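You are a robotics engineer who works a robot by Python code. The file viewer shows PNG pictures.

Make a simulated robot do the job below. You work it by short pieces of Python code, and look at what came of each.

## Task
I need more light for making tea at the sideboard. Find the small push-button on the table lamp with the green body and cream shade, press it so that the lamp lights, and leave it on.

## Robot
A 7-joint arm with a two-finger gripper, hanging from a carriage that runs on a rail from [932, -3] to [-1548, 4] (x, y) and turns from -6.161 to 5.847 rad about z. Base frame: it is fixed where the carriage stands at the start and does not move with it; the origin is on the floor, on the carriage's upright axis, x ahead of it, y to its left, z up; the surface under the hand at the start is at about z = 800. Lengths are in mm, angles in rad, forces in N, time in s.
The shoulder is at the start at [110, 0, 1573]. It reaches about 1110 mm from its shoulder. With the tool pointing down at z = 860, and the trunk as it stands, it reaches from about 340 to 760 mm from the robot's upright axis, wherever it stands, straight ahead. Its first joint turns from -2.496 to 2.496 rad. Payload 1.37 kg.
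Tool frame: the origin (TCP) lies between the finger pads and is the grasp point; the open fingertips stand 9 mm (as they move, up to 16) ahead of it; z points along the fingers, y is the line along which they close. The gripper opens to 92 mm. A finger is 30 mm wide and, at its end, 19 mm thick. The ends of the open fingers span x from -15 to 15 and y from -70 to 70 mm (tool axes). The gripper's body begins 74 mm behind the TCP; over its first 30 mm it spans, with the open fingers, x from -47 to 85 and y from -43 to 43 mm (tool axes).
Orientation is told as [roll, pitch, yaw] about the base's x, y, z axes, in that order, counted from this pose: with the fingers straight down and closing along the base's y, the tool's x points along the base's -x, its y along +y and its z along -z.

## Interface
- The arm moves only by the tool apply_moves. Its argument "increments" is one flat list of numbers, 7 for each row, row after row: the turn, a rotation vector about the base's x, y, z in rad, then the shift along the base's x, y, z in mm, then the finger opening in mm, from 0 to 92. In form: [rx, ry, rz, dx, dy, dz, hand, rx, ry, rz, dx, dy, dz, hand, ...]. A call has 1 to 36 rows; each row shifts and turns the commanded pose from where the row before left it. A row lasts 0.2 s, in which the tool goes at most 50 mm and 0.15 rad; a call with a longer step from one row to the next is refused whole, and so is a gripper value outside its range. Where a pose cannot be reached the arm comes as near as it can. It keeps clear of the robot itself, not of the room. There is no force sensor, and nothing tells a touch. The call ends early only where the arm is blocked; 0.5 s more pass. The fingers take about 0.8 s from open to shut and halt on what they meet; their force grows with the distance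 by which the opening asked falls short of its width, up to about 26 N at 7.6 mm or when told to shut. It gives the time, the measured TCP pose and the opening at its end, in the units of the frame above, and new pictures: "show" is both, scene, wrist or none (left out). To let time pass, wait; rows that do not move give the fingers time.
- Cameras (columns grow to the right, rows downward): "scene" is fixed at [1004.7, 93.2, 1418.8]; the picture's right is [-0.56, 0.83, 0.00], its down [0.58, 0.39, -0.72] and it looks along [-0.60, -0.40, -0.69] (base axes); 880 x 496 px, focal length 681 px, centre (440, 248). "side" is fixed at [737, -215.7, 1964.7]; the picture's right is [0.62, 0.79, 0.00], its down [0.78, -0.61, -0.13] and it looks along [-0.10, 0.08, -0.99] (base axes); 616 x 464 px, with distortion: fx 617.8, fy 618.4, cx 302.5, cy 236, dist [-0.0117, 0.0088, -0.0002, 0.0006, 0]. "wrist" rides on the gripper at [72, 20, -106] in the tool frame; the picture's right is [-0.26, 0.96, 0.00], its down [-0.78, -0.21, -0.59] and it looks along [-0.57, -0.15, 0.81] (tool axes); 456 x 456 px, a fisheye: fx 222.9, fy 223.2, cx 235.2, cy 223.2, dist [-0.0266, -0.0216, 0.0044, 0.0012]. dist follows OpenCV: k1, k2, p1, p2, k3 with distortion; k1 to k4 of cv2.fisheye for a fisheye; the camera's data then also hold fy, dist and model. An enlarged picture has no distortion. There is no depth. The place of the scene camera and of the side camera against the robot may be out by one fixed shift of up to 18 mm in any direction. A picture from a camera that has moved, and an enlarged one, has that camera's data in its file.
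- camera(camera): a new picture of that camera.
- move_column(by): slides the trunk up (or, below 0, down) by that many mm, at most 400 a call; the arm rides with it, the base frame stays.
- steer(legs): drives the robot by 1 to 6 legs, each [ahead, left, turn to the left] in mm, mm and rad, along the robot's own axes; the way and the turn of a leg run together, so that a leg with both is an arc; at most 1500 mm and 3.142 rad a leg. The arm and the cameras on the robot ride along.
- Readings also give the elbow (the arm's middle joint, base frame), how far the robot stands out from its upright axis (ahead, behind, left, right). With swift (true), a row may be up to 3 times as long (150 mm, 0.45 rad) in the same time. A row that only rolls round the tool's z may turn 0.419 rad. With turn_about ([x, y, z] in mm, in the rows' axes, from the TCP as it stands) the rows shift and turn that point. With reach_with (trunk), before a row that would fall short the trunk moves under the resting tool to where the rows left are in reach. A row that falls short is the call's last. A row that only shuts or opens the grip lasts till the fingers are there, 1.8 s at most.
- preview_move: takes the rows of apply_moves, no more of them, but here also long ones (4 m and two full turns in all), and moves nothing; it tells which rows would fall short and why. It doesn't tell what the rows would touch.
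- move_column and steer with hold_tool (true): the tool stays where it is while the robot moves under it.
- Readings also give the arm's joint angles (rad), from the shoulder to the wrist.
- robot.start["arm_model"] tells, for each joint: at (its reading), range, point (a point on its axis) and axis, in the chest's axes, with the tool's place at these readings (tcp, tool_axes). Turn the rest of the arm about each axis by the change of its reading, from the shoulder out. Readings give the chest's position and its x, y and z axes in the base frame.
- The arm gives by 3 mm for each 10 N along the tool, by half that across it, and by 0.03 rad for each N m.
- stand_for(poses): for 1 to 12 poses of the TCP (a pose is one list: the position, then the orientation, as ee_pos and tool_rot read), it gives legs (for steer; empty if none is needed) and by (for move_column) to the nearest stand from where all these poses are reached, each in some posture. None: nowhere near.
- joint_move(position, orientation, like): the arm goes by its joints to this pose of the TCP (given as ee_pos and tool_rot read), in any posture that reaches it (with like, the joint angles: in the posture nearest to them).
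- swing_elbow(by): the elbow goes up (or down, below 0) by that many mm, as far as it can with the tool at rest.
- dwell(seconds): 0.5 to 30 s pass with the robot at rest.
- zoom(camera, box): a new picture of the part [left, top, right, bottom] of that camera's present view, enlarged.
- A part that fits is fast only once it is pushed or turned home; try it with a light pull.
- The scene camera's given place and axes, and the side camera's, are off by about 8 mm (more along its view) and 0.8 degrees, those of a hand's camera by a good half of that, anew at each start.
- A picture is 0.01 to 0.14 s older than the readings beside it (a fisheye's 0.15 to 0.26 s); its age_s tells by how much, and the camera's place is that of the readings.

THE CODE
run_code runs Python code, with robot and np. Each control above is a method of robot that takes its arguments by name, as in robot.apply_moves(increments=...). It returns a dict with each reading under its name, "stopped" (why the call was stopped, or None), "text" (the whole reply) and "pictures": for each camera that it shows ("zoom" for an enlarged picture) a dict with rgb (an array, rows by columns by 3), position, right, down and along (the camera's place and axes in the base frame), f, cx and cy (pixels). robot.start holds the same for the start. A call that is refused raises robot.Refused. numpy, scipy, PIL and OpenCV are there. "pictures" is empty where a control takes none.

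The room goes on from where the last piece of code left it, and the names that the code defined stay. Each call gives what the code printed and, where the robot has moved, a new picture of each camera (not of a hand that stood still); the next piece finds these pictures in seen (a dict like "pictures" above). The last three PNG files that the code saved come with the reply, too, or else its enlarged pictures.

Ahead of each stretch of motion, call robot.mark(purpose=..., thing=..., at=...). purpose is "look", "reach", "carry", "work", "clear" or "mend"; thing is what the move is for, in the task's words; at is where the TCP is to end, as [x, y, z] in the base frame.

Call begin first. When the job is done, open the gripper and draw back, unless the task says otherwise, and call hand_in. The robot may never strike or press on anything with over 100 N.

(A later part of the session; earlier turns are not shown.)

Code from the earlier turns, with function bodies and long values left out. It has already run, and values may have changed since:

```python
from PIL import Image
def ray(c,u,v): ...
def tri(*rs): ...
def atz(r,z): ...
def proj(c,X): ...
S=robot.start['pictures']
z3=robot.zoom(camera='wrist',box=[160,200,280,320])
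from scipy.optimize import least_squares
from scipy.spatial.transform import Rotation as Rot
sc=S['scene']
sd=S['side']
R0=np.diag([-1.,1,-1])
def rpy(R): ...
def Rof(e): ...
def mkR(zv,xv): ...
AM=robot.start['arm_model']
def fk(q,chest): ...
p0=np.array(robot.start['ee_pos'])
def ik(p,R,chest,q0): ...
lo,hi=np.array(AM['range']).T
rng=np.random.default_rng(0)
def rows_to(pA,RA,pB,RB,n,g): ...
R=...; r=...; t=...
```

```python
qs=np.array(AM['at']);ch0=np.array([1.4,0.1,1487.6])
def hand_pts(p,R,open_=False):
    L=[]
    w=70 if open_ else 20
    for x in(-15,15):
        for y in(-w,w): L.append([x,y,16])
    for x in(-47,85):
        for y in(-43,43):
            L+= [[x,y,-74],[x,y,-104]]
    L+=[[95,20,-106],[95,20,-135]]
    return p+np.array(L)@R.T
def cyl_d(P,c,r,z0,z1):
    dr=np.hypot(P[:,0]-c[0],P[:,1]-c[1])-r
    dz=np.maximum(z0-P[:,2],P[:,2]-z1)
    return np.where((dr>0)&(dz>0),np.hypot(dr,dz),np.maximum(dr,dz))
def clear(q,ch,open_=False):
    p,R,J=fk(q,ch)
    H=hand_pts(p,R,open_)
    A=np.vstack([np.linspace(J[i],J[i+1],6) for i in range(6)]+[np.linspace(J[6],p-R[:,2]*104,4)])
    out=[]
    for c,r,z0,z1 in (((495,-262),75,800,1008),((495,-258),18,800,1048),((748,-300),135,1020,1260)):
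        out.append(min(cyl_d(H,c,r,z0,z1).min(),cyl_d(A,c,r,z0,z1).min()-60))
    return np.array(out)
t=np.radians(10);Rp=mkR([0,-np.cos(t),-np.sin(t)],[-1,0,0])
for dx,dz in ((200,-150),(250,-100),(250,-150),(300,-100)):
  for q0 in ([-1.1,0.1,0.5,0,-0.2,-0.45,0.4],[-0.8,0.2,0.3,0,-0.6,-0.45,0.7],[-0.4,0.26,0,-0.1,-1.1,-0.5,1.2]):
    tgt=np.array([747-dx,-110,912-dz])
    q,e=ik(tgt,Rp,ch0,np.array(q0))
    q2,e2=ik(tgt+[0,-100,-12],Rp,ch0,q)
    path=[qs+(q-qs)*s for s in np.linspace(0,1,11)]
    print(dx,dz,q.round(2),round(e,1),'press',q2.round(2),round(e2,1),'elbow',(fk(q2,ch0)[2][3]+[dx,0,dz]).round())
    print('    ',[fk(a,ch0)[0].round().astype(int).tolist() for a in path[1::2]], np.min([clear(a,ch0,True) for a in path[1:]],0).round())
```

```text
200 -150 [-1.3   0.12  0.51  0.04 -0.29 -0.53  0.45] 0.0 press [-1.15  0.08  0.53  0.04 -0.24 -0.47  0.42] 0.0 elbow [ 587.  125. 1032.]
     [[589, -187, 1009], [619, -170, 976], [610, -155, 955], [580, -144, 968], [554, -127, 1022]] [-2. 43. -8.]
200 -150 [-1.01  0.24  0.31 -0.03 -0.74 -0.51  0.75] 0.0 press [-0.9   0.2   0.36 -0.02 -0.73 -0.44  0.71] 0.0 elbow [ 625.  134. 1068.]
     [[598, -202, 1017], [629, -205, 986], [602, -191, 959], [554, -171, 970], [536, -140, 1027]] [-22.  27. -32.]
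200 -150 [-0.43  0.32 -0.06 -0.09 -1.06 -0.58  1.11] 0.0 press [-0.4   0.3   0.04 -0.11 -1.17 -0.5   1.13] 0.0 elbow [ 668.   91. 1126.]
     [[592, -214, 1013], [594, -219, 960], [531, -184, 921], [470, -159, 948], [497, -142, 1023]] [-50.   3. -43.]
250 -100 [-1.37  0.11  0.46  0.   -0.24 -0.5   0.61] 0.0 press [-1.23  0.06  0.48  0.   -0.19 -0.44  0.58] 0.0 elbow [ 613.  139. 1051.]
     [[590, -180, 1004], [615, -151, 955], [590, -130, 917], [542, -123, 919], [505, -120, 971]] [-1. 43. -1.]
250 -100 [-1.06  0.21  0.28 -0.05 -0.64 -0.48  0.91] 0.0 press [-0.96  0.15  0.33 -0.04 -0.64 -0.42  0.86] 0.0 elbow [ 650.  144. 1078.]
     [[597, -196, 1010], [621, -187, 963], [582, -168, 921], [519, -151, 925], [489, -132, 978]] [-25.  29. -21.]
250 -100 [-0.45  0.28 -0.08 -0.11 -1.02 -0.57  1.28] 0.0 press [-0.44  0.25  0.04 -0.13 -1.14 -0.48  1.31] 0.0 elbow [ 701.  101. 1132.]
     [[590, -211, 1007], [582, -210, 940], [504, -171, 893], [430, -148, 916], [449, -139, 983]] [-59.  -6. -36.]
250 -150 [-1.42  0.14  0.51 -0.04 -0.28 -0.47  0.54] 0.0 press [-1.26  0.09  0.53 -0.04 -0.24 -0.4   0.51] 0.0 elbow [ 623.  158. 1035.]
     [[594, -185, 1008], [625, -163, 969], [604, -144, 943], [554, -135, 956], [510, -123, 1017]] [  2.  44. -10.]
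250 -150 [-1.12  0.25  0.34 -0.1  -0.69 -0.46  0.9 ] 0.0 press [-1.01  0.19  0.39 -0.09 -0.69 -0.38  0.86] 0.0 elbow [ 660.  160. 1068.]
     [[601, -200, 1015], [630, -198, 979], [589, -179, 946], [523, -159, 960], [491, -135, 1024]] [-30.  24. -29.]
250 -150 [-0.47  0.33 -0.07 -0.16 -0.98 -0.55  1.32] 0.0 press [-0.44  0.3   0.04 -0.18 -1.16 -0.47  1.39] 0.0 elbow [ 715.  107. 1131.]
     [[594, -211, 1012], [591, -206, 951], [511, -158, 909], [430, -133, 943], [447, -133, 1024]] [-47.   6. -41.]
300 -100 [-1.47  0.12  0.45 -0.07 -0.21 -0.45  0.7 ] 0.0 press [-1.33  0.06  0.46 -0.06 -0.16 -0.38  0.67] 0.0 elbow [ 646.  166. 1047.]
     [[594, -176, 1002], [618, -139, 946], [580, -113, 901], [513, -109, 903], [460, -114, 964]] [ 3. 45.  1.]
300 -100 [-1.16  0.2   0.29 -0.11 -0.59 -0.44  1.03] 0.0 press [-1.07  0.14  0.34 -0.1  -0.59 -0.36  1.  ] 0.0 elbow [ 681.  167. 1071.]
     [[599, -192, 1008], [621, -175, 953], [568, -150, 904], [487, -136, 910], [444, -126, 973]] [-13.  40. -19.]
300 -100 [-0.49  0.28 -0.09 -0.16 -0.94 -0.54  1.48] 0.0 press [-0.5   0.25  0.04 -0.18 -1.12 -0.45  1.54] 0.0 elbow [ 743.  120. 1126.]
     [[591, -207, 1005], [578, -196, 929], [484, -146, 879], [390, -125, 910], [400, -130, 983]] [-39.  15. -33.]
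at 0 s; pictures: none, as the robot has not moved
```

```python
tgt=np.array([547,-105,1030.])
qe,e=ik(tgt,Rp,ch0,np.array([-1.1,0.15,0.4,0,-0.4,-0.45,0.5]))
print(qe.round(2),e, ik(np.array([547,-212,1015.]),Rp,ch0,qe))
N=14
ss=np.linspace(0,1,N+1)
def pline(s):
    p=p0+(tgt-p0)*s
    p[1]=p0[1]+(tgt[1]-p0[1])*(1-(1-s)**3)
    p[2]+=8*np.sin(np.pi*min(1,s*2))
    return p
def f(x):
    Q=np.vstack([qs,x.reshape(-1,7),qe]);r=[]
    F=[fk(q,ch0) for q in Q]
    for i in range(1,N):
        r+=list((F[i][0]-pline(ss[i]))*0.5)
        m=min(0.08,0.03*i)
        r+=list(400*np.maximum(0,Q[i]-(hi-m)))+list(400*np.maximum(0,(lo+m)-Q[i]))
    for i in range(N):
        r+=list(60*Rot.from_matrix(F[i+1][1]@F[i][1].T).as_rotvec())
    r+=list((30*np.diff(Q,axis=0)*[1,2,1.5,2,.7,1.5,.5]).ravel())
    return np.array(r)
x0=np.array([np.clip(qs+(qe-qs)*s,lo,hi) for s in ss[1:-1]]).ravel()
res=least_squares(f,x0,max_nfev=25)
Q=np.vstack([qs,res.x.reshape(-1,7),qe])
PP=[(p0,R0)]+[fk(q,ch0)[:2] for q in Q[1:-1]]+[(tgt,Rp)]
rows=[]
for i in range(N):
    rv=Rot.from_matrix(PP[i+1][1]@PP[i][1].T).as_rotvec();d=PP[i+1][0]-PP[i][0]
    rows+=list(rv)+list(d)+[max(0,92-16*i)]
    print(Q[i+1].round(2),PP[i+1][0].round(),rpy(PP[i+1][1]).round(2),np.linalg.norm(rv).round(3),clear(Q[i+1],ch0,i<4).round())
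print(robot.preview_move(increments=rows)['text'])
```

```text
[-1.18  0.15  0.41  0.05 -0.44 -0.54  0.57] 0.0016242937139418945 (array([-1.03323099,  0.09753167,  0.44228739,  0.06007851, -0.39255947, -0.48127111,  0.53568202]), np.float64(0.002525569059776984))
[ 0.12  0.14  0.6   0.44  1.44 -0.66  0.16] [ 559. -177. 1022.] [ 0.14 -0.05 -0.03] 0.154 [-12.  33.  25.]
[ 0.05  0.14  0.58  0.38  1.4  -0.65  0.04] [ 577. -166. 1009.] [ 0.25 -0.02 -0.05] 0.112 [-3. 29. -0.]
[-0.36  0.3   0.55  0.07  0.65 -0.61 -0.57] [ 569. -155. 1025.] [ 0.22  0.19 -0.06] 0.212 [ -9.  45. -23.]
[-0.48  0.34  0.55  0.03  0.45 -0.56 -0.53] [ 555. -138. 1033.] [ 0.08  0.23 -0.08] 0.139 [ 7. 46.  7.]
[-0.58  0.35  0.55  0.02  0.32 -0.53 -0.44] [ 553. -129. 1032.] [-0.07  0.24 -0.1 ] 0.147 [47. 98. 35.]
[-0.68  0.34  0.55  0.02  0.21 -0.51 -0.33] [ 552. -122. 1030.] [-0.22  0.23 -0.11] 0.149 [ 52. 103.  63.]
[-0.77  0.33  0.54  0.01  0.12 -0.49 -0.21] [ 551. -116. 1027.] [-0.37  0.21 -0.12] 0.15 [ 56. 107.  76.]
[-0.86  0.31  0.54  0.01  0.02 -0.48 -0.09] [ 551. -112. 1027.] [-0.52  0.19 -0.13] 0.151 [ 60. 110.  90.]
[-0.94  0.29  0.52  0.01 -0.06 -0.48  0.03] [ 550. -109. 1028.] [-0.67  0.16 -0.13] 0.152 [ 64. 113. 103.]
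[-1.    0.27  0.51  0.02 -0.15 -0.48  0.16] [ 550. -107. 1028.] [-0.81  0.13 -0.12] 0.153 [ 67. 115. 114.]
[-1.06  0.24  0.49  0.02 -0.22 -0.49  0.27] [ 549. -106. 1029.] [-0.96  0.09 -0.1 ] 0.153 [ 70. 116. 116.]
[-1.11  0.21  0.46  0.03 -0.3  -0.5   0.38] [ 548. -105. 1029.] [-1.11  0.06 -0.08] 0.153 [ 73. 118. 117.]
[-1.15  0.18  0.44  0.04 -0.37 -0.52  0.48] [ 548. -105. 1029.] [-1.25  0.03 -0.04] 0.154 [ 75. 119. 119.]
[-1.18  0.15  0.41  0.05 -0.44 -0.54  0.57] [ 547. -105. 1030.] [-1.4  0.   0. ] 0.154 [ 74. 121. 121.]
would fall short: row 3, 4, 5, 6, 7, 8, 9, 10, 11, 12, 13, 14 (row 3: joint 3, 6 at its end (1 is at the shoulder); short by 10.0 mm and 0.105 rad; another posture of the arm reaches the last pose; with reach_with the robot looks for a place from which the rows are in reach)
at 0 s; pictures: scene, wrist, side
```

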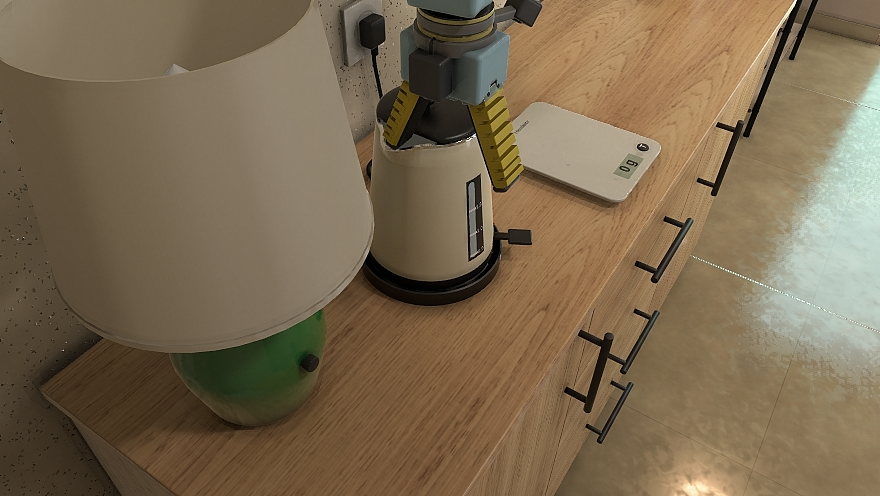

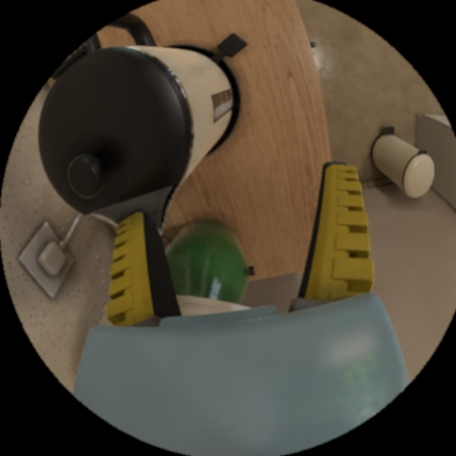

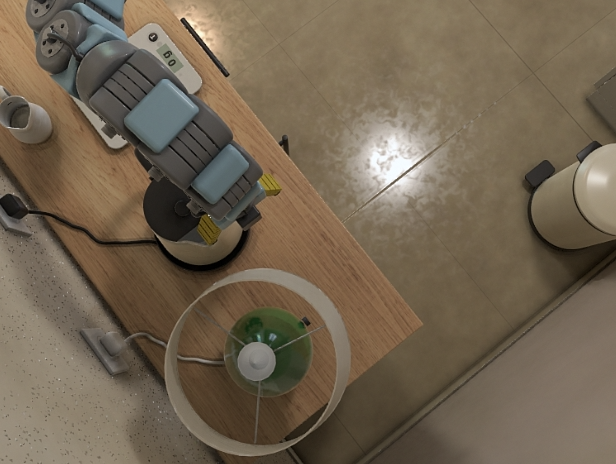

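```python
for dq in (-0.16,-0.22,-0.28):
    qm=qs.copy();qm[0]+=dq
    pm,Rm,_=fk(qm,ch0)
    print('mid',pm.round(),rpy(Rm).round(2),robot.preview_move(increments=rows_to(p0,R0,pm,Rm,5,0))['text'][:200])
    for tg,q0 in (([547,-95,1030.],[-1.3,0.12,0.5,0,-0.3,-0.5,0.5]),([547,-95,1030.],[-1.0,0.22,0.3,0,-0.7,-0.5,0.75])):
        q,e=ik(np.array(tg),Rp,ch0,np.array(q0))
        path=[qm+(q-qm)*s for s in np.linspace(0,1,11)]
        print('  ',q.round(2),[fk(a,ch0)[0].round().astype(int).tolist() for a in path[1::2]], np.min([clear(a,ch0) for a in path],0).round())
print(robot.stand_for(poses=[[747,-215,898]+list(rpy(Rp))])['text'])
```

```text
mid [ 582. -121. 1024.] [ 0.   -0.    0.16] every row is in reach
   [-1.27  0.11  0.47  0.07 -0.29 -0.57  0.5 ] [[608, -114, 1007], [628, -104, 969], [612, -102, 942], [579, -107, 948], [553, -105, 994]] [66. 81. 40.]
   [-1.    0.21  0.28  0.01 -0.7  -0.54  0.74] [[618, -126, 1013], [642, -134, 976], [611, -135, 944], [561, -133, 949], [539, -117, 997]] [44. 81.  9.]
mid [ 589.  -92. 1024.] [ 0.   -0.    0.22] every row is in reach
   [-1.27  0.11  0.47  0.07 -0.29 -0.57  0.5 ] [[614, -87, 1007], [632, -83, 969], [615, -87, 942], [581, -98, 948], [553, -102, 994]] [ 70. 102.  62.]
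   [-1.    0.21  0.28  0.01 -0.7  -0.54  0.74] [[625, -99, 1013], [647, -112, 976], [615, -120, 944], [564, -124, 949], [540, -115, 997]] [ 50. 102.  28.]
mid [ 593.  -63. 1024.] [ 0.   -0.    0.28] every row is in reach
   [-1.27  0.11  0.47  0.07 -0.29 -0.57  0.5 ] [[618, -60, 1007], [635, -61, 969], [617, -72, 942], [583, -90, 948], [554, -100, 994]] [ 73. 125.  83.]
   [-1.    0.21  0.28  0.01 -0.7  -0.54  0.74] [[629, -71, 1013], [651, -89, 976], [619, -105, 944], [566, -116, 949], [540, -112, 997]] [ 55. 108.  48.]
legs: [[77.7, -0.2, 0.0]]
by: -200.0
at 0 s; pictures: scene, wrist, side
```

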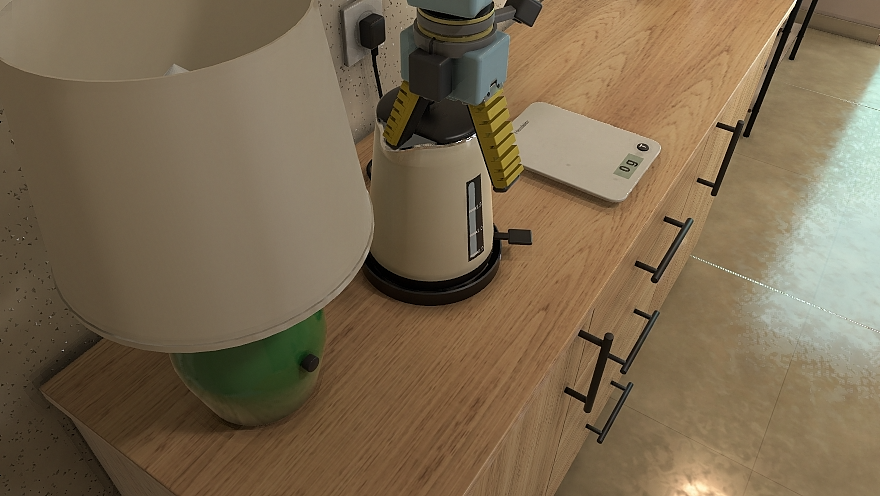

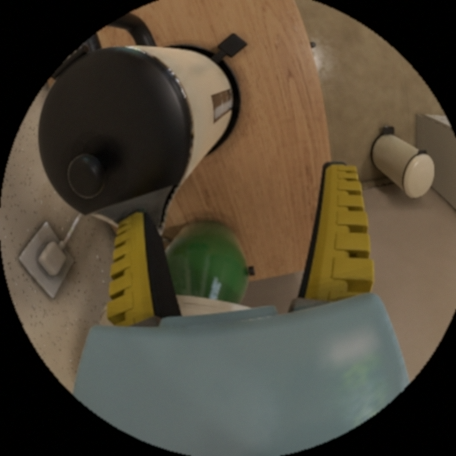

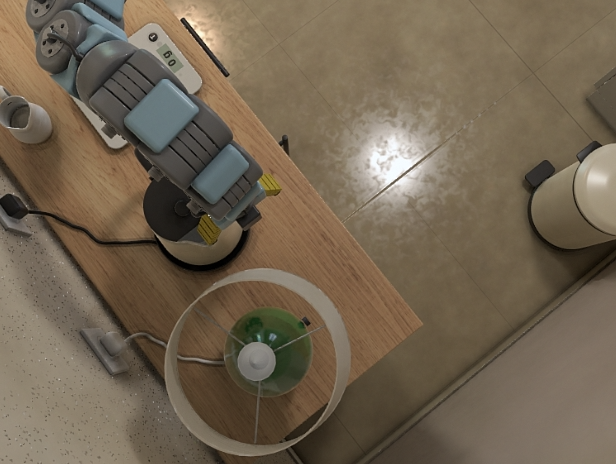

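```python
for dx,dz in ((200,-80),(230,-60),(250,0),(280,0),(310,0),(350,0)):
    q,e=ik(np.array([747-dx,-95,915.-dz]),Rp,ch0,np.array([-1.3,0.1,0.4,0,-0.2,-0.5,0.5]))
    q2,e2=ik(np.array([747-dx,-212,895.-dz]),Rp,ch0,q)
    qm=qs.copy();qm[0]-=0.22
    path=[qm+(q-qm)*s for s in np.linspace(0,1,11)]
    print(dx,dz,q.round(2),round(e,1),q2.round(2),round(e2,1),(fk(q2,ch0)[2][3]+[dx,0,dz]).round())
    print('     ',[fk(a,ch0)[0].round().astype(int).tolist() for a in path[1::2]], np.min([clear(a,ch0) for a in path],0).round())
rows1=[0,0,0.02,8,10,12,92, 0,0,0.05,11,25,4,70, 0,0,0.06,9,30,0,35, 0,0,0.06,6,27,-4,0, 0,0,0.03,2,12,-4,0]
print(robot.preview_move(increments=rows1)['text'])
```

```text
200 -80 [-1.24  0.07  0.45  0.13 -0.23 -0.61  0.53] 0.0 [-1.06  0.01  0.47  0.15 -0.18 -0.55  0.51] 0.0 [ 569.   71. 1047.]
      [[607, -85, 1003], [617, -77, 958], [600, -80, 927], [571, -92, 926], [550, -100, 964]] [ 72. 102.  67.]
230 -60 [-1.3   0.07  0.43  0.09 -0.2  -0.58  0.61] 0.0 [-1.14  0.01  0.45  0.1  -0.14 -0.52  0.6 ] 0.0 [ 587.   90. 1059.]
      [[609, -81, 1001], [617, -66, 949], [591, -66, 910], [551, -81, 904], [522, -96, 942]] [ 71. 102.  67.]
250 0 [-1.23  0.02  0.36  0.16 -0.19 -0.64  0.71] 0.0 [-0.99 -0.04  0.38  0.22 -0.21 -0.61  0.68] 0.0 [ 579.   29. 1077.]
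      [[601, -78, 995], [597, -58, 935], [565, -56, 887], [525, -72, 869], [500, -91, 891]] [ 73. 102.  67.]
280 0 [-1.33  0.04  0.36  0.09 -0.15 -0.57  0.78] 0.0 [-1.19 -0.03  0.38  0.11 -0.09 -0.53  0.76] 0.0 [ 606.   82. 1084.]
      [[605, -73, 995], [603, -45, 930], [562, -39, 875], [508, -58, 856], [472, -87, 885]] [ 73. 102.  67.]
310 0 [-1.4   0.06  0.34  0.04 -0.13 -0.53  0.84] 0.0 [-1.27 -0.02  0.36  0.06 -0.07 -0.48  0.82] 0.0 [ 626.  109. 1084.]
      [[608, -70, 995], [606, -35, 925], [556, -25, 864], [489, -47, 844], [444, -83, 880]] [ 79. 102.  67.]
350 0 [-1.47  0.07  0.32 -0.01 -0.09 -0.49  0.91] 0.0 [-1.36 -0.01  0.34  0.   -0.04 -0.43  0.89] 0.0 [ 648.  134. 1080.]
      [[611, -65, 994], [606, -20, 918], [545, -6, 851], [462, -31, 830], [406, -78, 873]] [ 94. 102.  67.]
every row is in reach
at 0 s; pictures: scene, wrist, side
```

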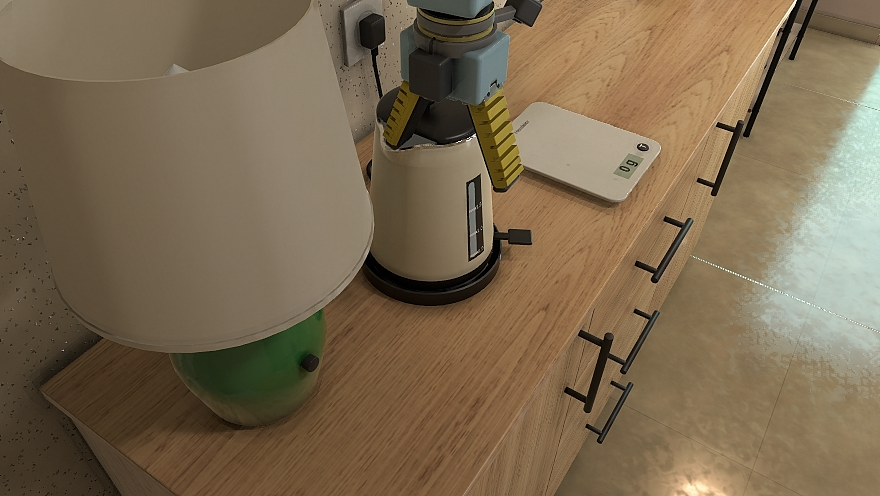

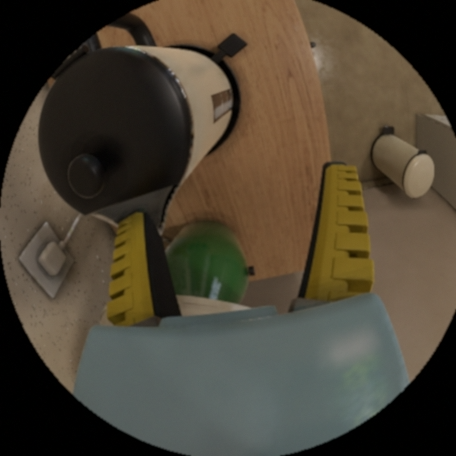

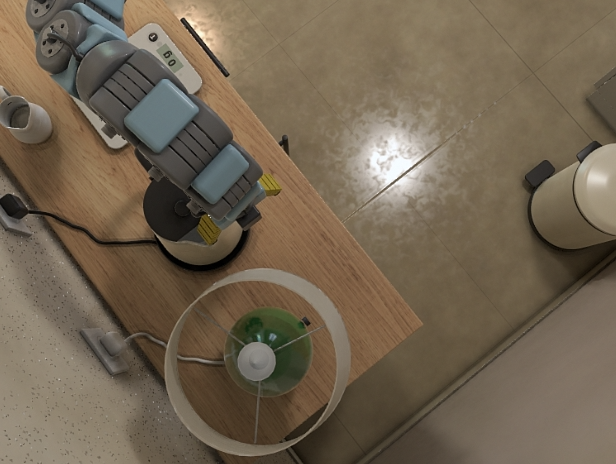

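```python
def show(r):
    print(r['text'])
tgt=np.array([532,-95,980.])
robot.mark(purpose='reach',thing='push-button on the table lamp',at=tgt.tolist())
r=robot.apply_moves(increments=rows1,show='none');show(r)
qm=np.array(r['joint angles']);ch=np.array(r['chest position'])
q,e=ik(tgt,Rp,ch,np.array([-1.28,0.07,0.43,0.1,-0.2,-0.58,0.58]))
path=[qm+(q-qm)*s for s in np.linspace(0,1,11)]
cl=np.min([clear(a,ch) for a in path],0)
print(q.round(2),e,[fk(a,ch)[0].round().astype(int).tolist() for a in path],cl)
if r['stopped'] is None and cl.min()>45:
    try:
        r=robot.joint_move(position=tgt.tolist(),orientation=rpy(Rp).tolist(),like=q.tolist());show(r)
    except robot.Refused as ex: print('refused',ex)
```

```text
clock: 1.5
ee_pos: [592.2, -90.7, 1032.1]
tool_rot: [-0.001, 0.003, 0.216]
grip_width: 0.2
joint angles: [-0.154, 0.147, 0.607, 0.447, 1.321, -0.693, 0.171]
elbow: [383.0, -175.1, 1251.4]
joints allow a turn about the tool's z of: [2.793, -3.142]
trunk travel left (down, up): [-405.0, 176.0]
robot x, y, heading: [-2.1, 2.2, 0.002]
stands out: [658.0, 140.0, 100.0, 249.0]
chest position: [1.4, 0.0, 1487.7]
chest axes: [[1.0, 0.0, 0.0], [0.0, 1.0, -0.0001], [0.0, 0.0001, 1.0]]
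[-1.26  0.06  0.44  0.12 -0.2  -0.6   0.57] 0.0009204665499536738 [[593, -89, 1033], [610, -79, 1009], [618, -71, 983], [617, -66, 958], [608, -65, 936], [593, -68, 920], [576, -74, 912], [559, -83, 914], [545, -91, 926], [535, -96, 949], [532, -95, 980]] [ 71.76124127 110.36695921  66.62396408]
clock: 7.9
ee_pos: [530.4, -94.4, 979.8]
tool_rot: [-1.396, -0.001, -0.004]
grip_width: 0.2
joint angles: [-1.553, 0.339, 0.572, -0.18, -0.777, -0.45, 0.794]
elbow: [388.2, 216.5, 1188.2]
trunk travel left (down, up): [-405.0, 176.0]
robot x, y, heading: [-2.1, 2.2, 0.002]
stands out: [600.0, 140.0, 293.0, 112.0]
chest position: [-0.2, -0.3, 1485.9]
chest axes: [[1.0, 0.0, 0.0], [0.0, 1.0, 0.0], [0.0, 0.0, 1.0]]
at 8 s; pictures: scene, wrist, side
```

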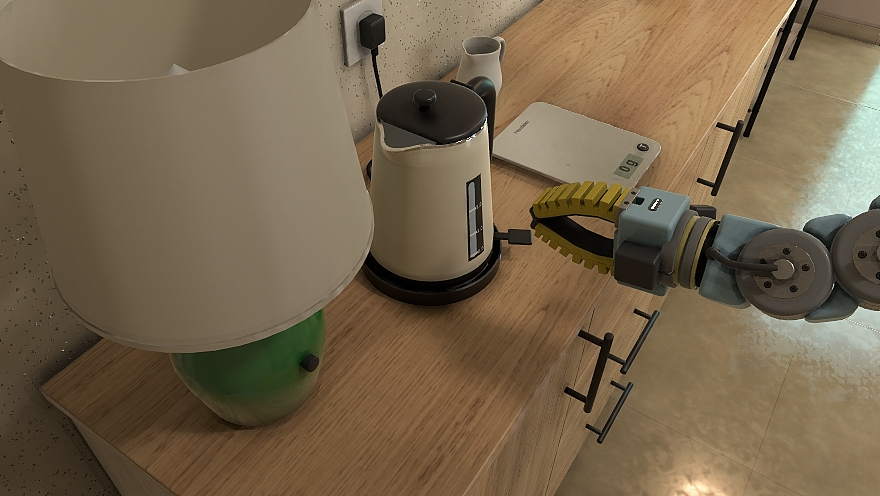

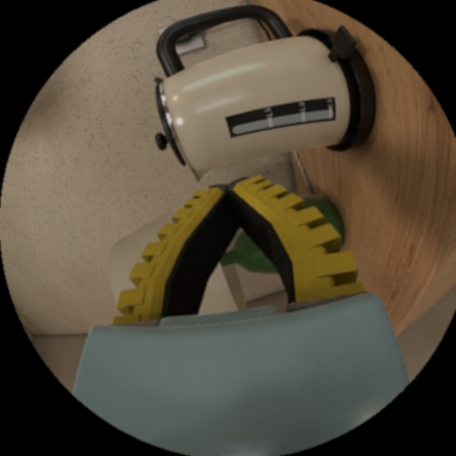

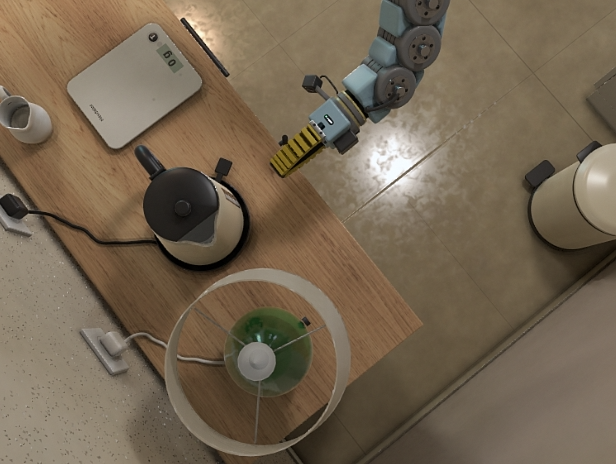

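```python
P1={k:v for k,v in seen.items()}
p1=np.array(r['ee_pos']);R1=Rof(r['tool_rot']);q1=np.array(r['joint angles']);ch1=np.array(r['chest position'])
print('fk check',fk(q1,ch1)[0])
za=robot.zoom(camera='scene',box=[505,175,635,260])['pictures']['zoom']
zb=robot.zoom(camera='side',box=[255,115,345,190])['pictures']['zoom']
zc=robot.zoom(camera='wrist',box=[180,140,290,250])['pictures']['zoom']
for dx in (150,180,215,250,280):
  for dz in (0,-70):
    a_=np.array([747-dx,-150,905-dz]);b_=np.array([747-dx,-212,897-dz])
    rows=rows_to(p1,R1,a_,Rp,4,0)+rows_to(a_,Rp,b_,Rp,3,0)
    print(dx,dz,robot.preview_move(increments=rows)['text'][:200], ik(b_,Rp,ch1,q1)[0].round(2))
```

```text
fk check [ 439.10356448  -62.62004463 1193.41504129]
150 0 every row is in reach [-0.4   0.11  0.06  0.17 -1.12 -0.55  0.61]
150 -70 every row is in reach [-0.36  0.14  0.04  0.16 -1.19 -0.57  0.54]
180 0 every row is in reach [-0.43  0.1   0.06  0.17 -1.1  -0.56  0.64]
180 -70 every row is in reach [-0.74  0.08  0.29  0.18 -0.65 -0.57  0.51]
215 0 every row is in reach [-0.47  0.08  0.07  0.18 -1.06 -0.57  0.67]
215 -70 every row is in reach [-0.93  0.09  0.35  0.08 -0.5  -0.5   0.65]
250 0 every row is in reach [-0.9   0.02  0.3   0.16 -0.46 -0.56  0.72]
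250 -70 every row is in reach [-1.02  0.1   0.36  0.02 -0.47 -0.45  0.76]
280 0 every row is in reach [-1.    0.04  0.3   0.08 -0.4  -0.5   0.84]
280 -70 every row is in reach [-1.08  0.1   0.36 -0.03 -0.44 -0.41  0.84]
at 8 s; pictures: scene, wrist, side, 066_zoom.png, 067_zoom.png, 068_zoom.png
```

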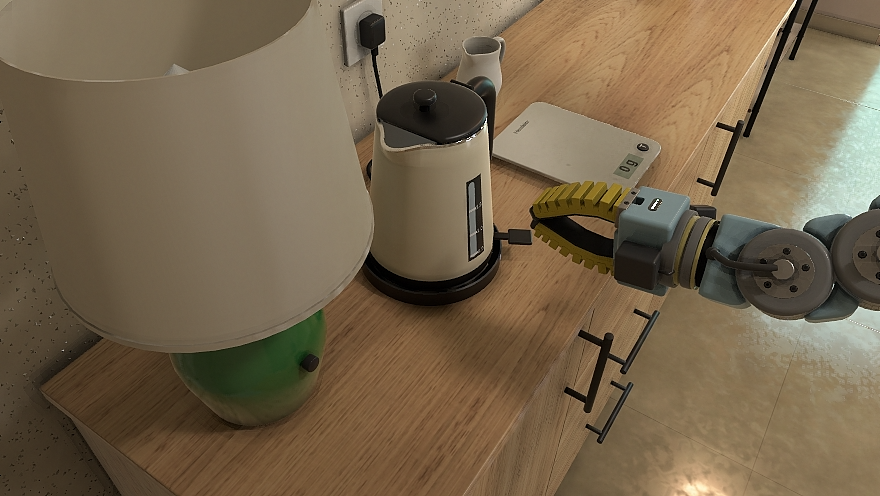

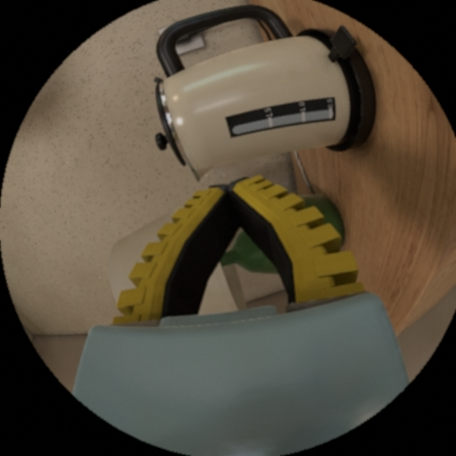

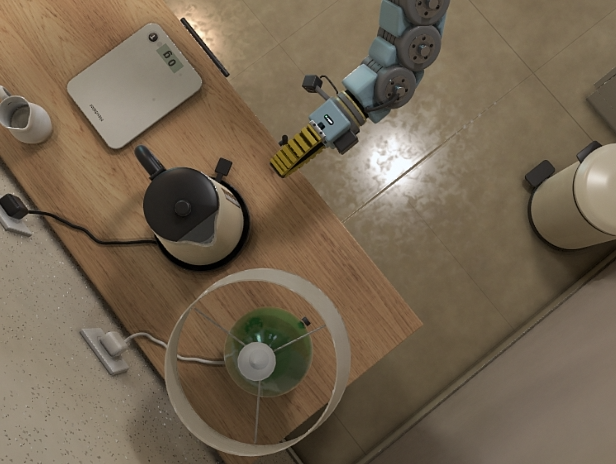

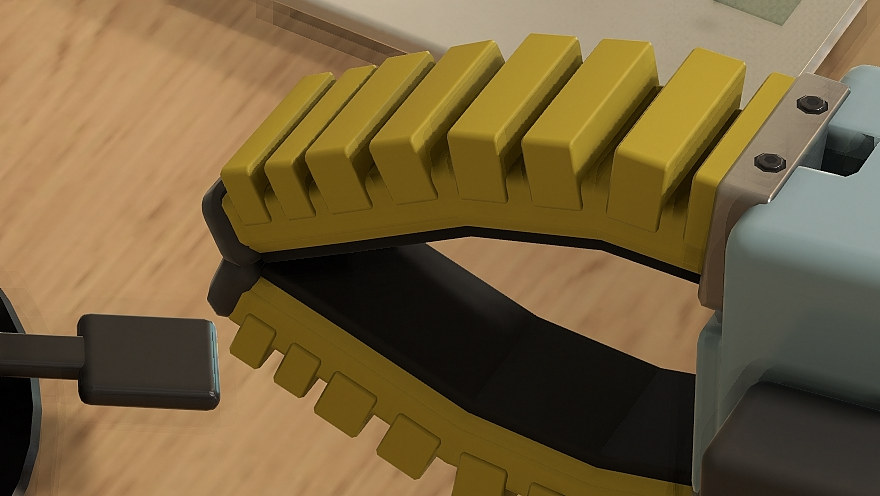

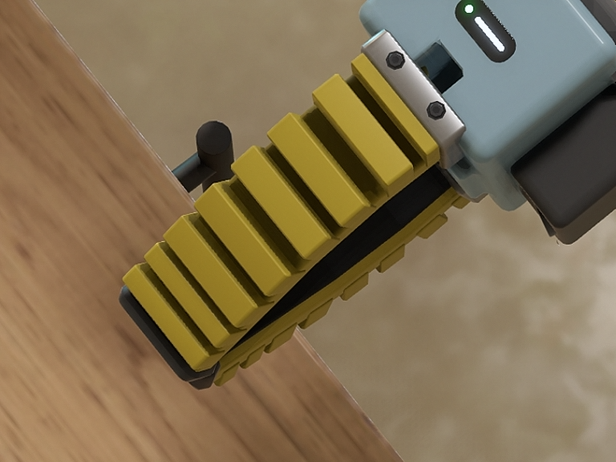

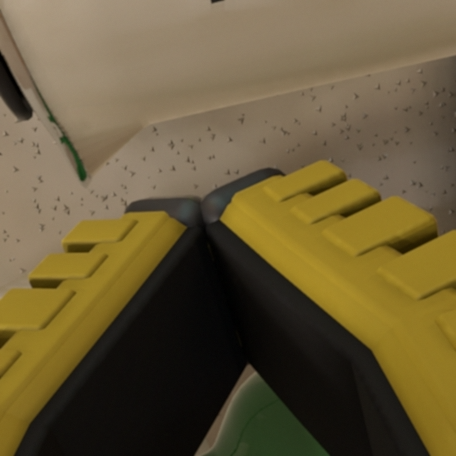

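```python
def fk2(q,chest,norm):
    T=np.eye(4)
    for i in range(7):
        p=np.array(AM['point'][i]);ax=np.array(AM['axis'][i])
        if norm: ax=ax/np.linalg.norm(ax)
        R=Rot.from_rotvec(ax*(q[i]-AM['at'][i])).as_matrix()
        M=np.eye(4);M[:3,:3]=R;M[:3,3]=p-R@p
        T=T@M
    return (T@np.r_[AM['tcp'],1])[:3]+chest,rpy(T[:3,:3]@np.array(AM['tool_axes']).T)
print(fk2(q1,ch1,True),fk2(q1,ch1,False))
d=[np.abs(seen[k]['rgb'].astype(int)-S[k]['rgb'].astype(int)).max(2) for k in('scene','side')]
im=np.zeros((496,880+616),np.uint8);im[:,:880]=np.clip(d[0]*5,0,255);im[:464,880:]=np.clip(d[1]*5,0,255)
Image.fromarray(im).save('diff.png')
# where model tip points land in the enlarged pictures
for L in ([15,0,0],[-15,0,0],[15,0,9],[-15,0,9],[-15,-12,9],[-15,12,9],[15,-12,9]):
    X=p1+R1@np.array(L,float)
    print(L,proj(za,X).round(),proj(zb,X).round(),proj(zc,X).round())
print(za['f'],zb['f'],zc['f'])
```

```text
(array([ 653.08883485,  228.72574737, 1390.55720359]), array([-1.74220477, -1.24732846,  1.00736878])) (array([ 439.10356448,  -62.62004463, 1193.41504129]), array([-1.39402338,  0.00138047, -0.0019697 ]))
[15, 0, 0] [370. 208.] [165. 301.] [208. 254.]
[-15, 0, 0] [287. 306.] [234. 389.] [260. 413.]
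[15, 0, 9] [323. 196.] [139. 323.] [209. 223.]
[-15, 0, 9] [239. 293.] [208. 410.] [259. 378.]
[-15, -12, 9] [234. 235.] [200. 405.] [190. 393.]
[-15, 12, 9] [243. 350.] [216. 415.] [329. 363.]
[15, -12, 9] [319. 138.] [130. 317.] [132. 242.]
3976.0 3806.6 855.5
at 8 s; pictures: diff.png
```

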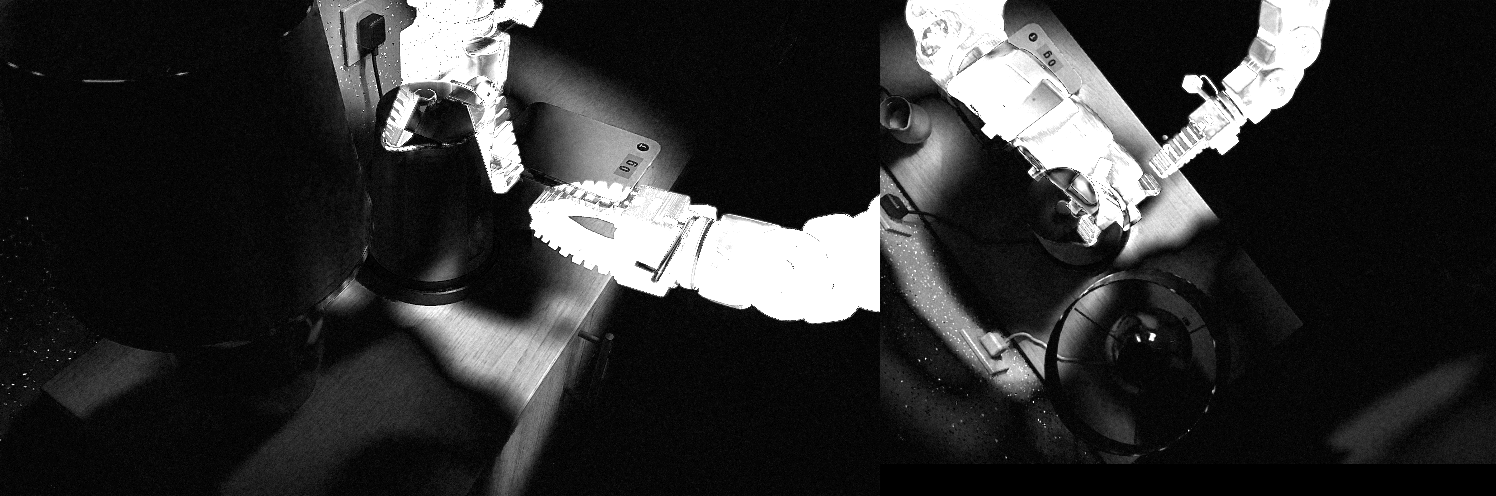

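```python
pre=np.array([747,-170,900.])
robot.mark(purpose='reach',thing='push-button on the table lamp',at=pre.tolist())
r=robot.steer(legs=[[212,0,0]]);show(r)
p=np.array(r['ee_pos']);Rc=Rof(r['tool_rot'])
t=np.radians(5);Rp=mkR([0,-np.cos(t),-np.sin(t)],[-1,0,0])
d=pre-p;rv=Rot.from_matrix(Rp@Rc.T).as_rotvec()
wz=np.array([.2,.33,.27,.15,.05]);wy=np.array([.08,.17,.25,.3,.2])
rows=[]
for i in range(5): rows+=list(rv/5)+[d[0]*wz[i],d[1]*wy[i],d[2]*wz[i],0]
pv=robot.preview_move(increments=rows+[0,0,0,0,-40,0,0]);print(pv['text'])
if r['stopped'] is None and 'every row' in pv['text']:
    r=robot.apply_moves(increments=rows,show='none');show(r)
```

```text
clock: 10.0
ee_pos: [745.5, -95.9, 980.0]
tool_rot: [-1.397, -0.001, 0.001]
grip_width: 0.2
joint angles: [-1.56, 0.339, 0.576, -0.182, -0.78, -0.449, 0.794]
elbow: [598.5, 221.6, 1186.0]
trunk travel left (down, up): [-403.0, 178.0]
robot x, y, heading: [218.1, 1.6, -0.0]
stands out: [599.0, 140.0, 294.0, 112.0]
chest position: [213.0, -1.6, 1485.6]
chest axes: [[1.0, 0.0, 0.0], [0.0, 1.0, -0.0001], [0.0, 0.0001, 1.0]]
every row is in reach
clock: 11.4
ee_pos: [748.3, -171.8, 899.9]
tool_rot: [-1.481, -0.001, 0.0]
grip_width: 0.2
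joint angles: [-1.267, 0.213, 0.393, -0.072, -0.6, -0.492, 0.789]
elbow: [597.0, 135.3, 1081.0]
joints allow a turn about the tool's z of: [2.269, -4.363]
trunk travel left (down, up): [-403.0, 178.0]
robot x, y, heading: [218.4, 1.6, -0.0]
stands out: [603.0, 140.0, 209.0, 186.0]
chest position: [213.3, -1.5, 1485.6]
chest axes: [[1.0, 0.0, -0.0001], [0.0, 1.0, 0.0], [0.0001, 0.0, 1.0]]
at 11 s; pictures: scene, wrist, side
```

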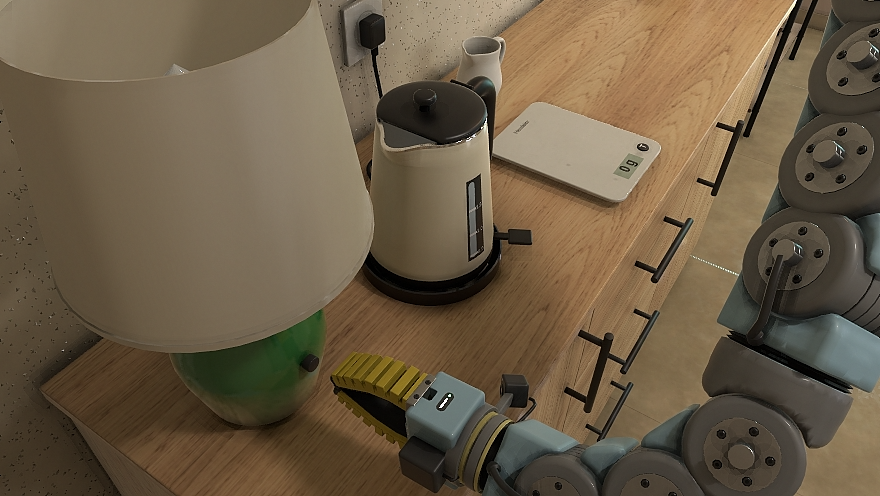

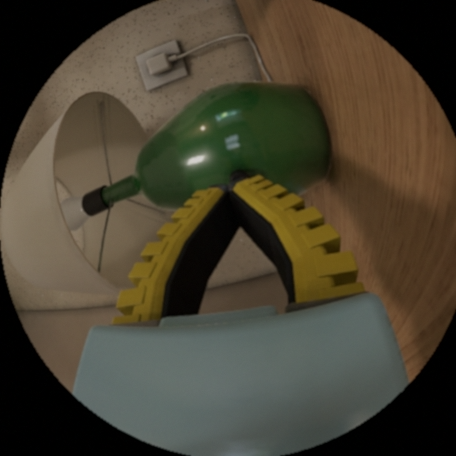

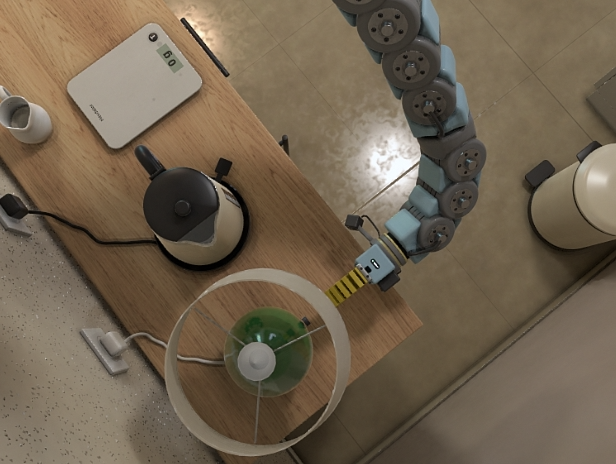

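```python
P2=dict(seen);p2=np.array(r['ee_pos']);R2=Rof(r['tool_rot'])
za2=robot.zoom(camera='scene',box=[270,335,400,415])['pictures']['zoom']
zb2=robot.zoom(camera='side',box=[280,270,380,345])['pictures']['zoom']
zc2=robot.zoom(camera='wrist',box=[195,140,275,220])['pictures']['zoom']
for L in ([-15,0,0],[15,0,9],[-15,0,9],[-15,-12,9],[-15,12,9],[0,0,9],[0,0,40]):
    X=p2+R2@np.array(L,float)
    print(L,proj(za2,X).round(),proj(zb2,X).round(),proj(zc2,X).round())
print(za2['f'],zb2['f'],zc2['f'])
```

```text
[-15, 0, 0] [497. 384.] [321. 272.] [259. 561.]
[15, 0, 9] [580. 218.] [229. 206.] [189. 303.]
[-15, 0, 9] [450. 358.] [296. 292.] [257. 513.]
[-15, -12, 9] [436. 307.] [295. 294.] [164. 533.]
[-15, 12, 9] [464. 408.] [297. 289.] [354. 493.]
[0, 0, 9] [516. 287.] [262. 249.] [225. 415.]
[0, 0, 40] [359. 203.] [175. 318.] [226. 289.]
4224.5 3803.4 1187.8
at 11 s; pictures: 084_zoom.png, 085_zoom.png, 086_zoom.png
```

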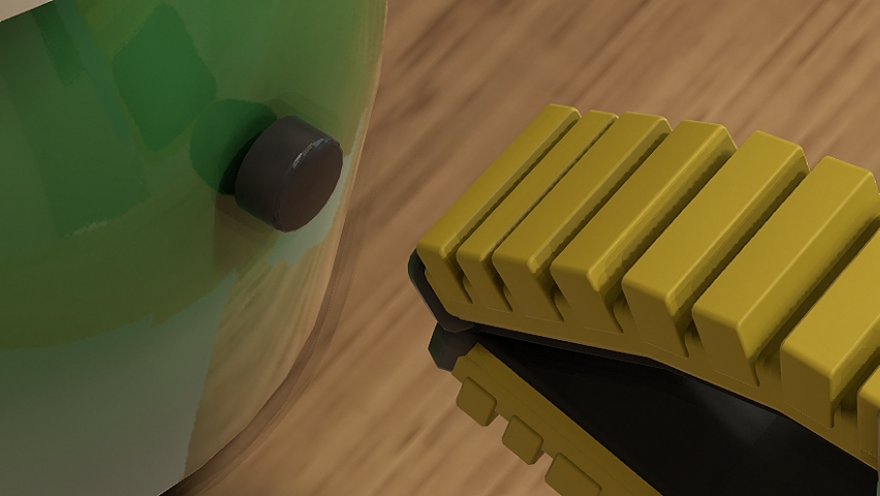

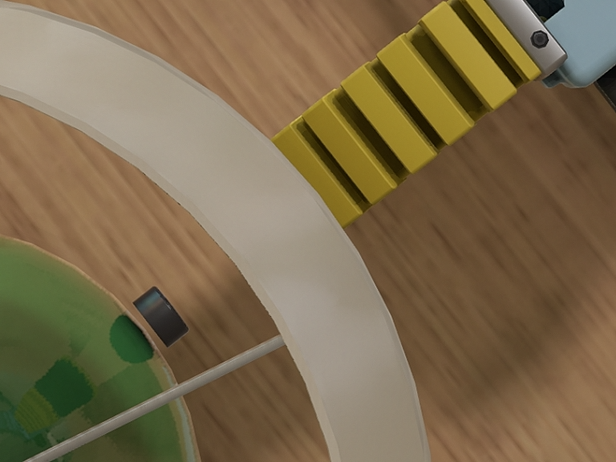

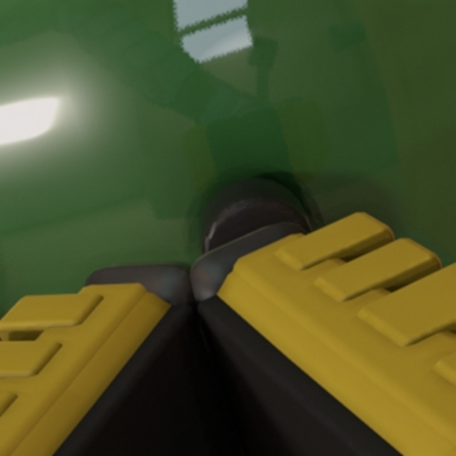

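```python
rs=ray(za2,309+10,184+33);rd=ray(zb2,171+16,305+23);rw=ray(zc2,260-3,240+10)
for c in ((rs,rd),(rs,rw),(rd,rw),(rs,rd,rw)):
    X,e=tri(*c);print(X.round(1),np.round(e,1),'tool',(R2.T@(X-p2)).round(1))
c3=z3['pictures']['zoom']
X,e=tri(ray(c3,356,248),ray(zc2,260,240));print('wrist pair',X,e)
# finger's centre line in the side view
for uv in ((275,138),(345,225),(450,2),(516,92)):
    print(atz(ray(zb2,*uv),925).round(1))
print(atz(ray(zb2,171,305),895).round(1))
```

```text
[ 753.8 -211.8  899.6] [1.8 1.8] tool [-5.5 -3.3 39.9]
[ 749.1 -219.7  890. ] [1.5 1.5] tool [-0.8  5.6 48.6]
[ 748.8 -212.3  890.8] [4.1 4.1] tool [-0.5  5.4 41.2]
[ 750.2 -214.9  891.6] [3.  4.8 4.3] tool [-1.8  4.4 43.6]
wrist pair [ 746.30624618 -215.60277227  891.55175372] [np.float64(2.2198141780656244), np.float64(2.219814178065438)]
[ 726.6 -160.2  925. ]
[ 756.8 -159.9  925. ]
[727.3 -99.4 925. ]
[ 757.6 -100.7  925. ]
[ 744.7 -210.2  895. ]
at 11 s; pictures: none, as the robot has not moved
```

```python
goal=np.array([751,-198,894.])
robot.mark(purpose='reach',thing='push-button on the table lamp',at=goal.tolist())
d=goal-p2
r=robot.apply_moves(increments=[0,0,0,d[0]*.6,d[1]*.5,d[2]*.6,0, 0,0,0,d[0]*.4,d[1]*.35,d[2]*.4,0, 0,0,0,0,d[1]*.15,0,0],show='none');show(r)
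p3=np.array(r['ee_pos']);R3=Rof(r['tool_rot'])
za3=robot.zoom(camera='scene',box=[270,335,400,415])['pictures']['zoom']
zb3=robot.zoom(camera='side',box=[270,285,350,345])['pictures']['zoom']
zc3=robot.zoom(camera='wrist',box=[195,140,275,220])['pictures']['zoom']
```

```text
clock: 12.2
ee_pos: [749.3, -198.1, 892.7]
tool_rot: [-1.481, -0.002, 0.002]
grip_width: 0.2
joint angles: [-1.229, 0.195, 0.389, -0.056, -0.585, -0.487, 0.775]
elbow: [595.9, 115.9, 1075.3]
joints allow a turn about the tool's z of: [2.443, -4.363]
trunk travel left (down, up): [-403.0, 178.0]
robot x, y, heading: [218.4, 1.6, -0.0]
stands out: [604.0, 140.0, 188.0, 213.0]
chest position: [213.3, -1.6, 1485.6]
chest axes: [[1.0, 0.0, 0.0], [0.0, 1.0, -0.0001], [0.0, 0.0001, 1.0]]
at 12 s; pictures: scene, wrist, side, 088_zoom.png, 089_zoom.png, 090_zoom.png
```

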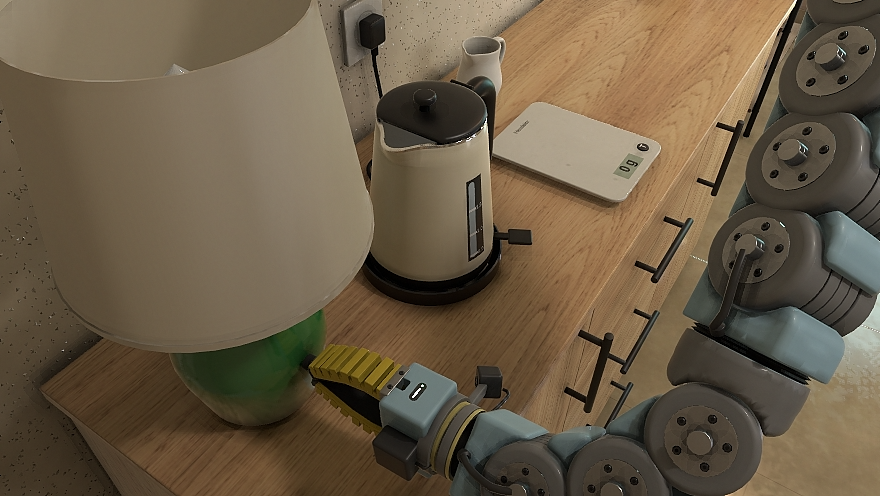

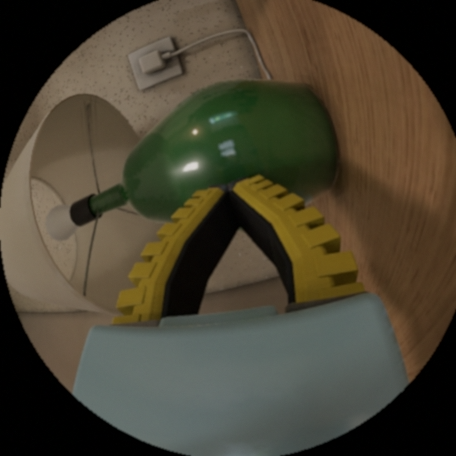

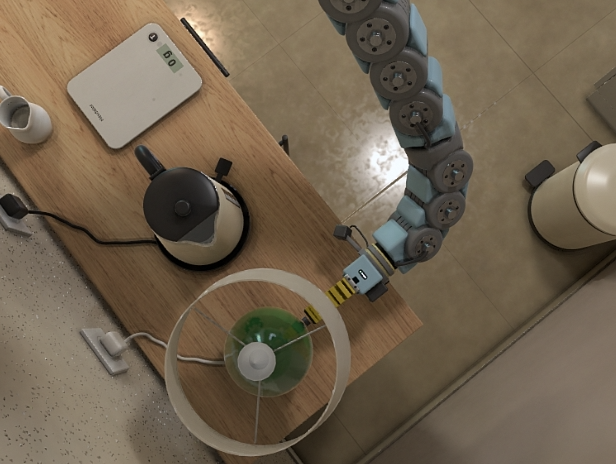

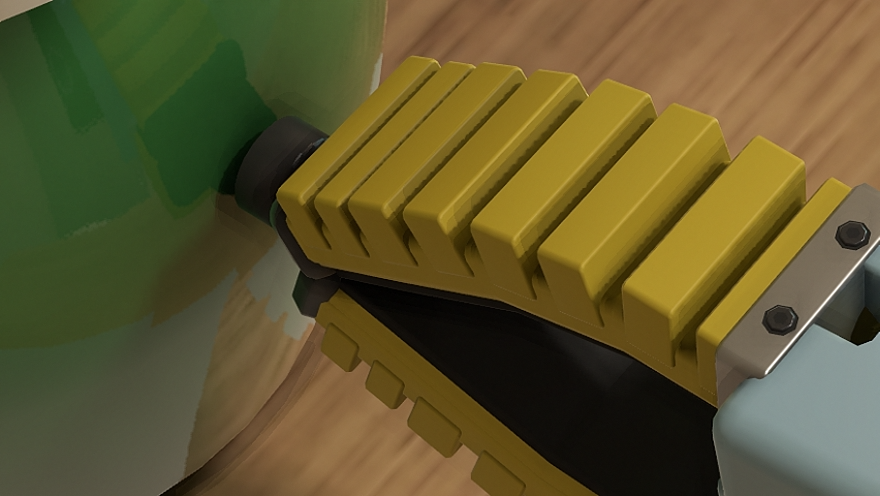

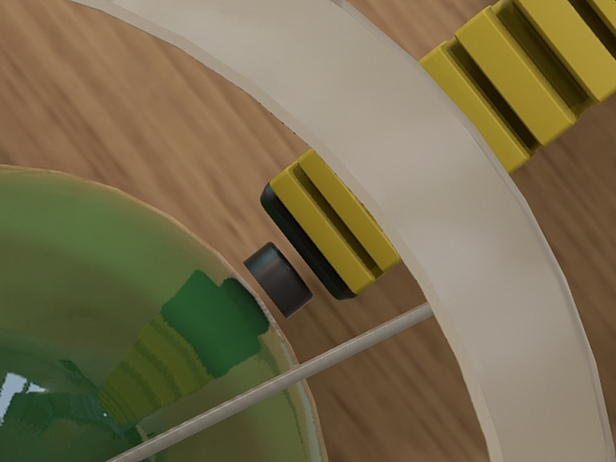

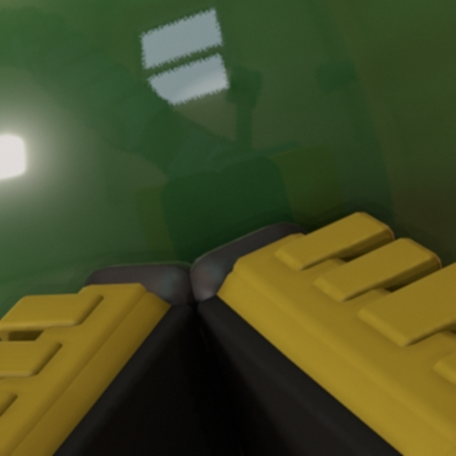

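```python
robot.mark(purpose='work',thing='push-button on the table lamp',at=[751,-206,893])
r=robot.apply_moves(increments=[0,0,0,1,-4,0,0, 0,0,0,0,-2.5,0,0, 0,0,0,0,-1.5,0,0],show='none');show(r)
za4=robot.zoom(camera='scene',box=[270,335,400,415])['pictures']['zoom']
zb4=robot.zoom(camera='side',box=[270,285,350,345])['pictures']['zoom']
```

```text
clock: 13.3
ee_pos: [751.6, -204.7, 894.0]
tool_rot: [-1.481, -0.003, 0.002]
grip_width: 0.2
joint angles: [-1.23, 0.194, 0.396, -0.061, -0.586, -0.48, 0.775]
elbow: [593.1, 110.2, 1075.4]
joints allow a turn about the tool's z of: [2.443, -4.363]
trunk travel left (down, up): [-403.0, 178.0]
robot x, y, heading: [218.4, 1.6, -0.0]
stands out: [604.0, 140.0, 186.0, 219.0]
chest position: [213.4, -1.3, 1485.6]
chest axes: [[1.0, 0.0001, 0.0001], [-0.0001, 1.0, 0.0003], [-0.0001, -0.0003, 1.0]]
at 13 s; pictures: scene, wrist, side, 093_zoom.png, 094_zoom.png
```

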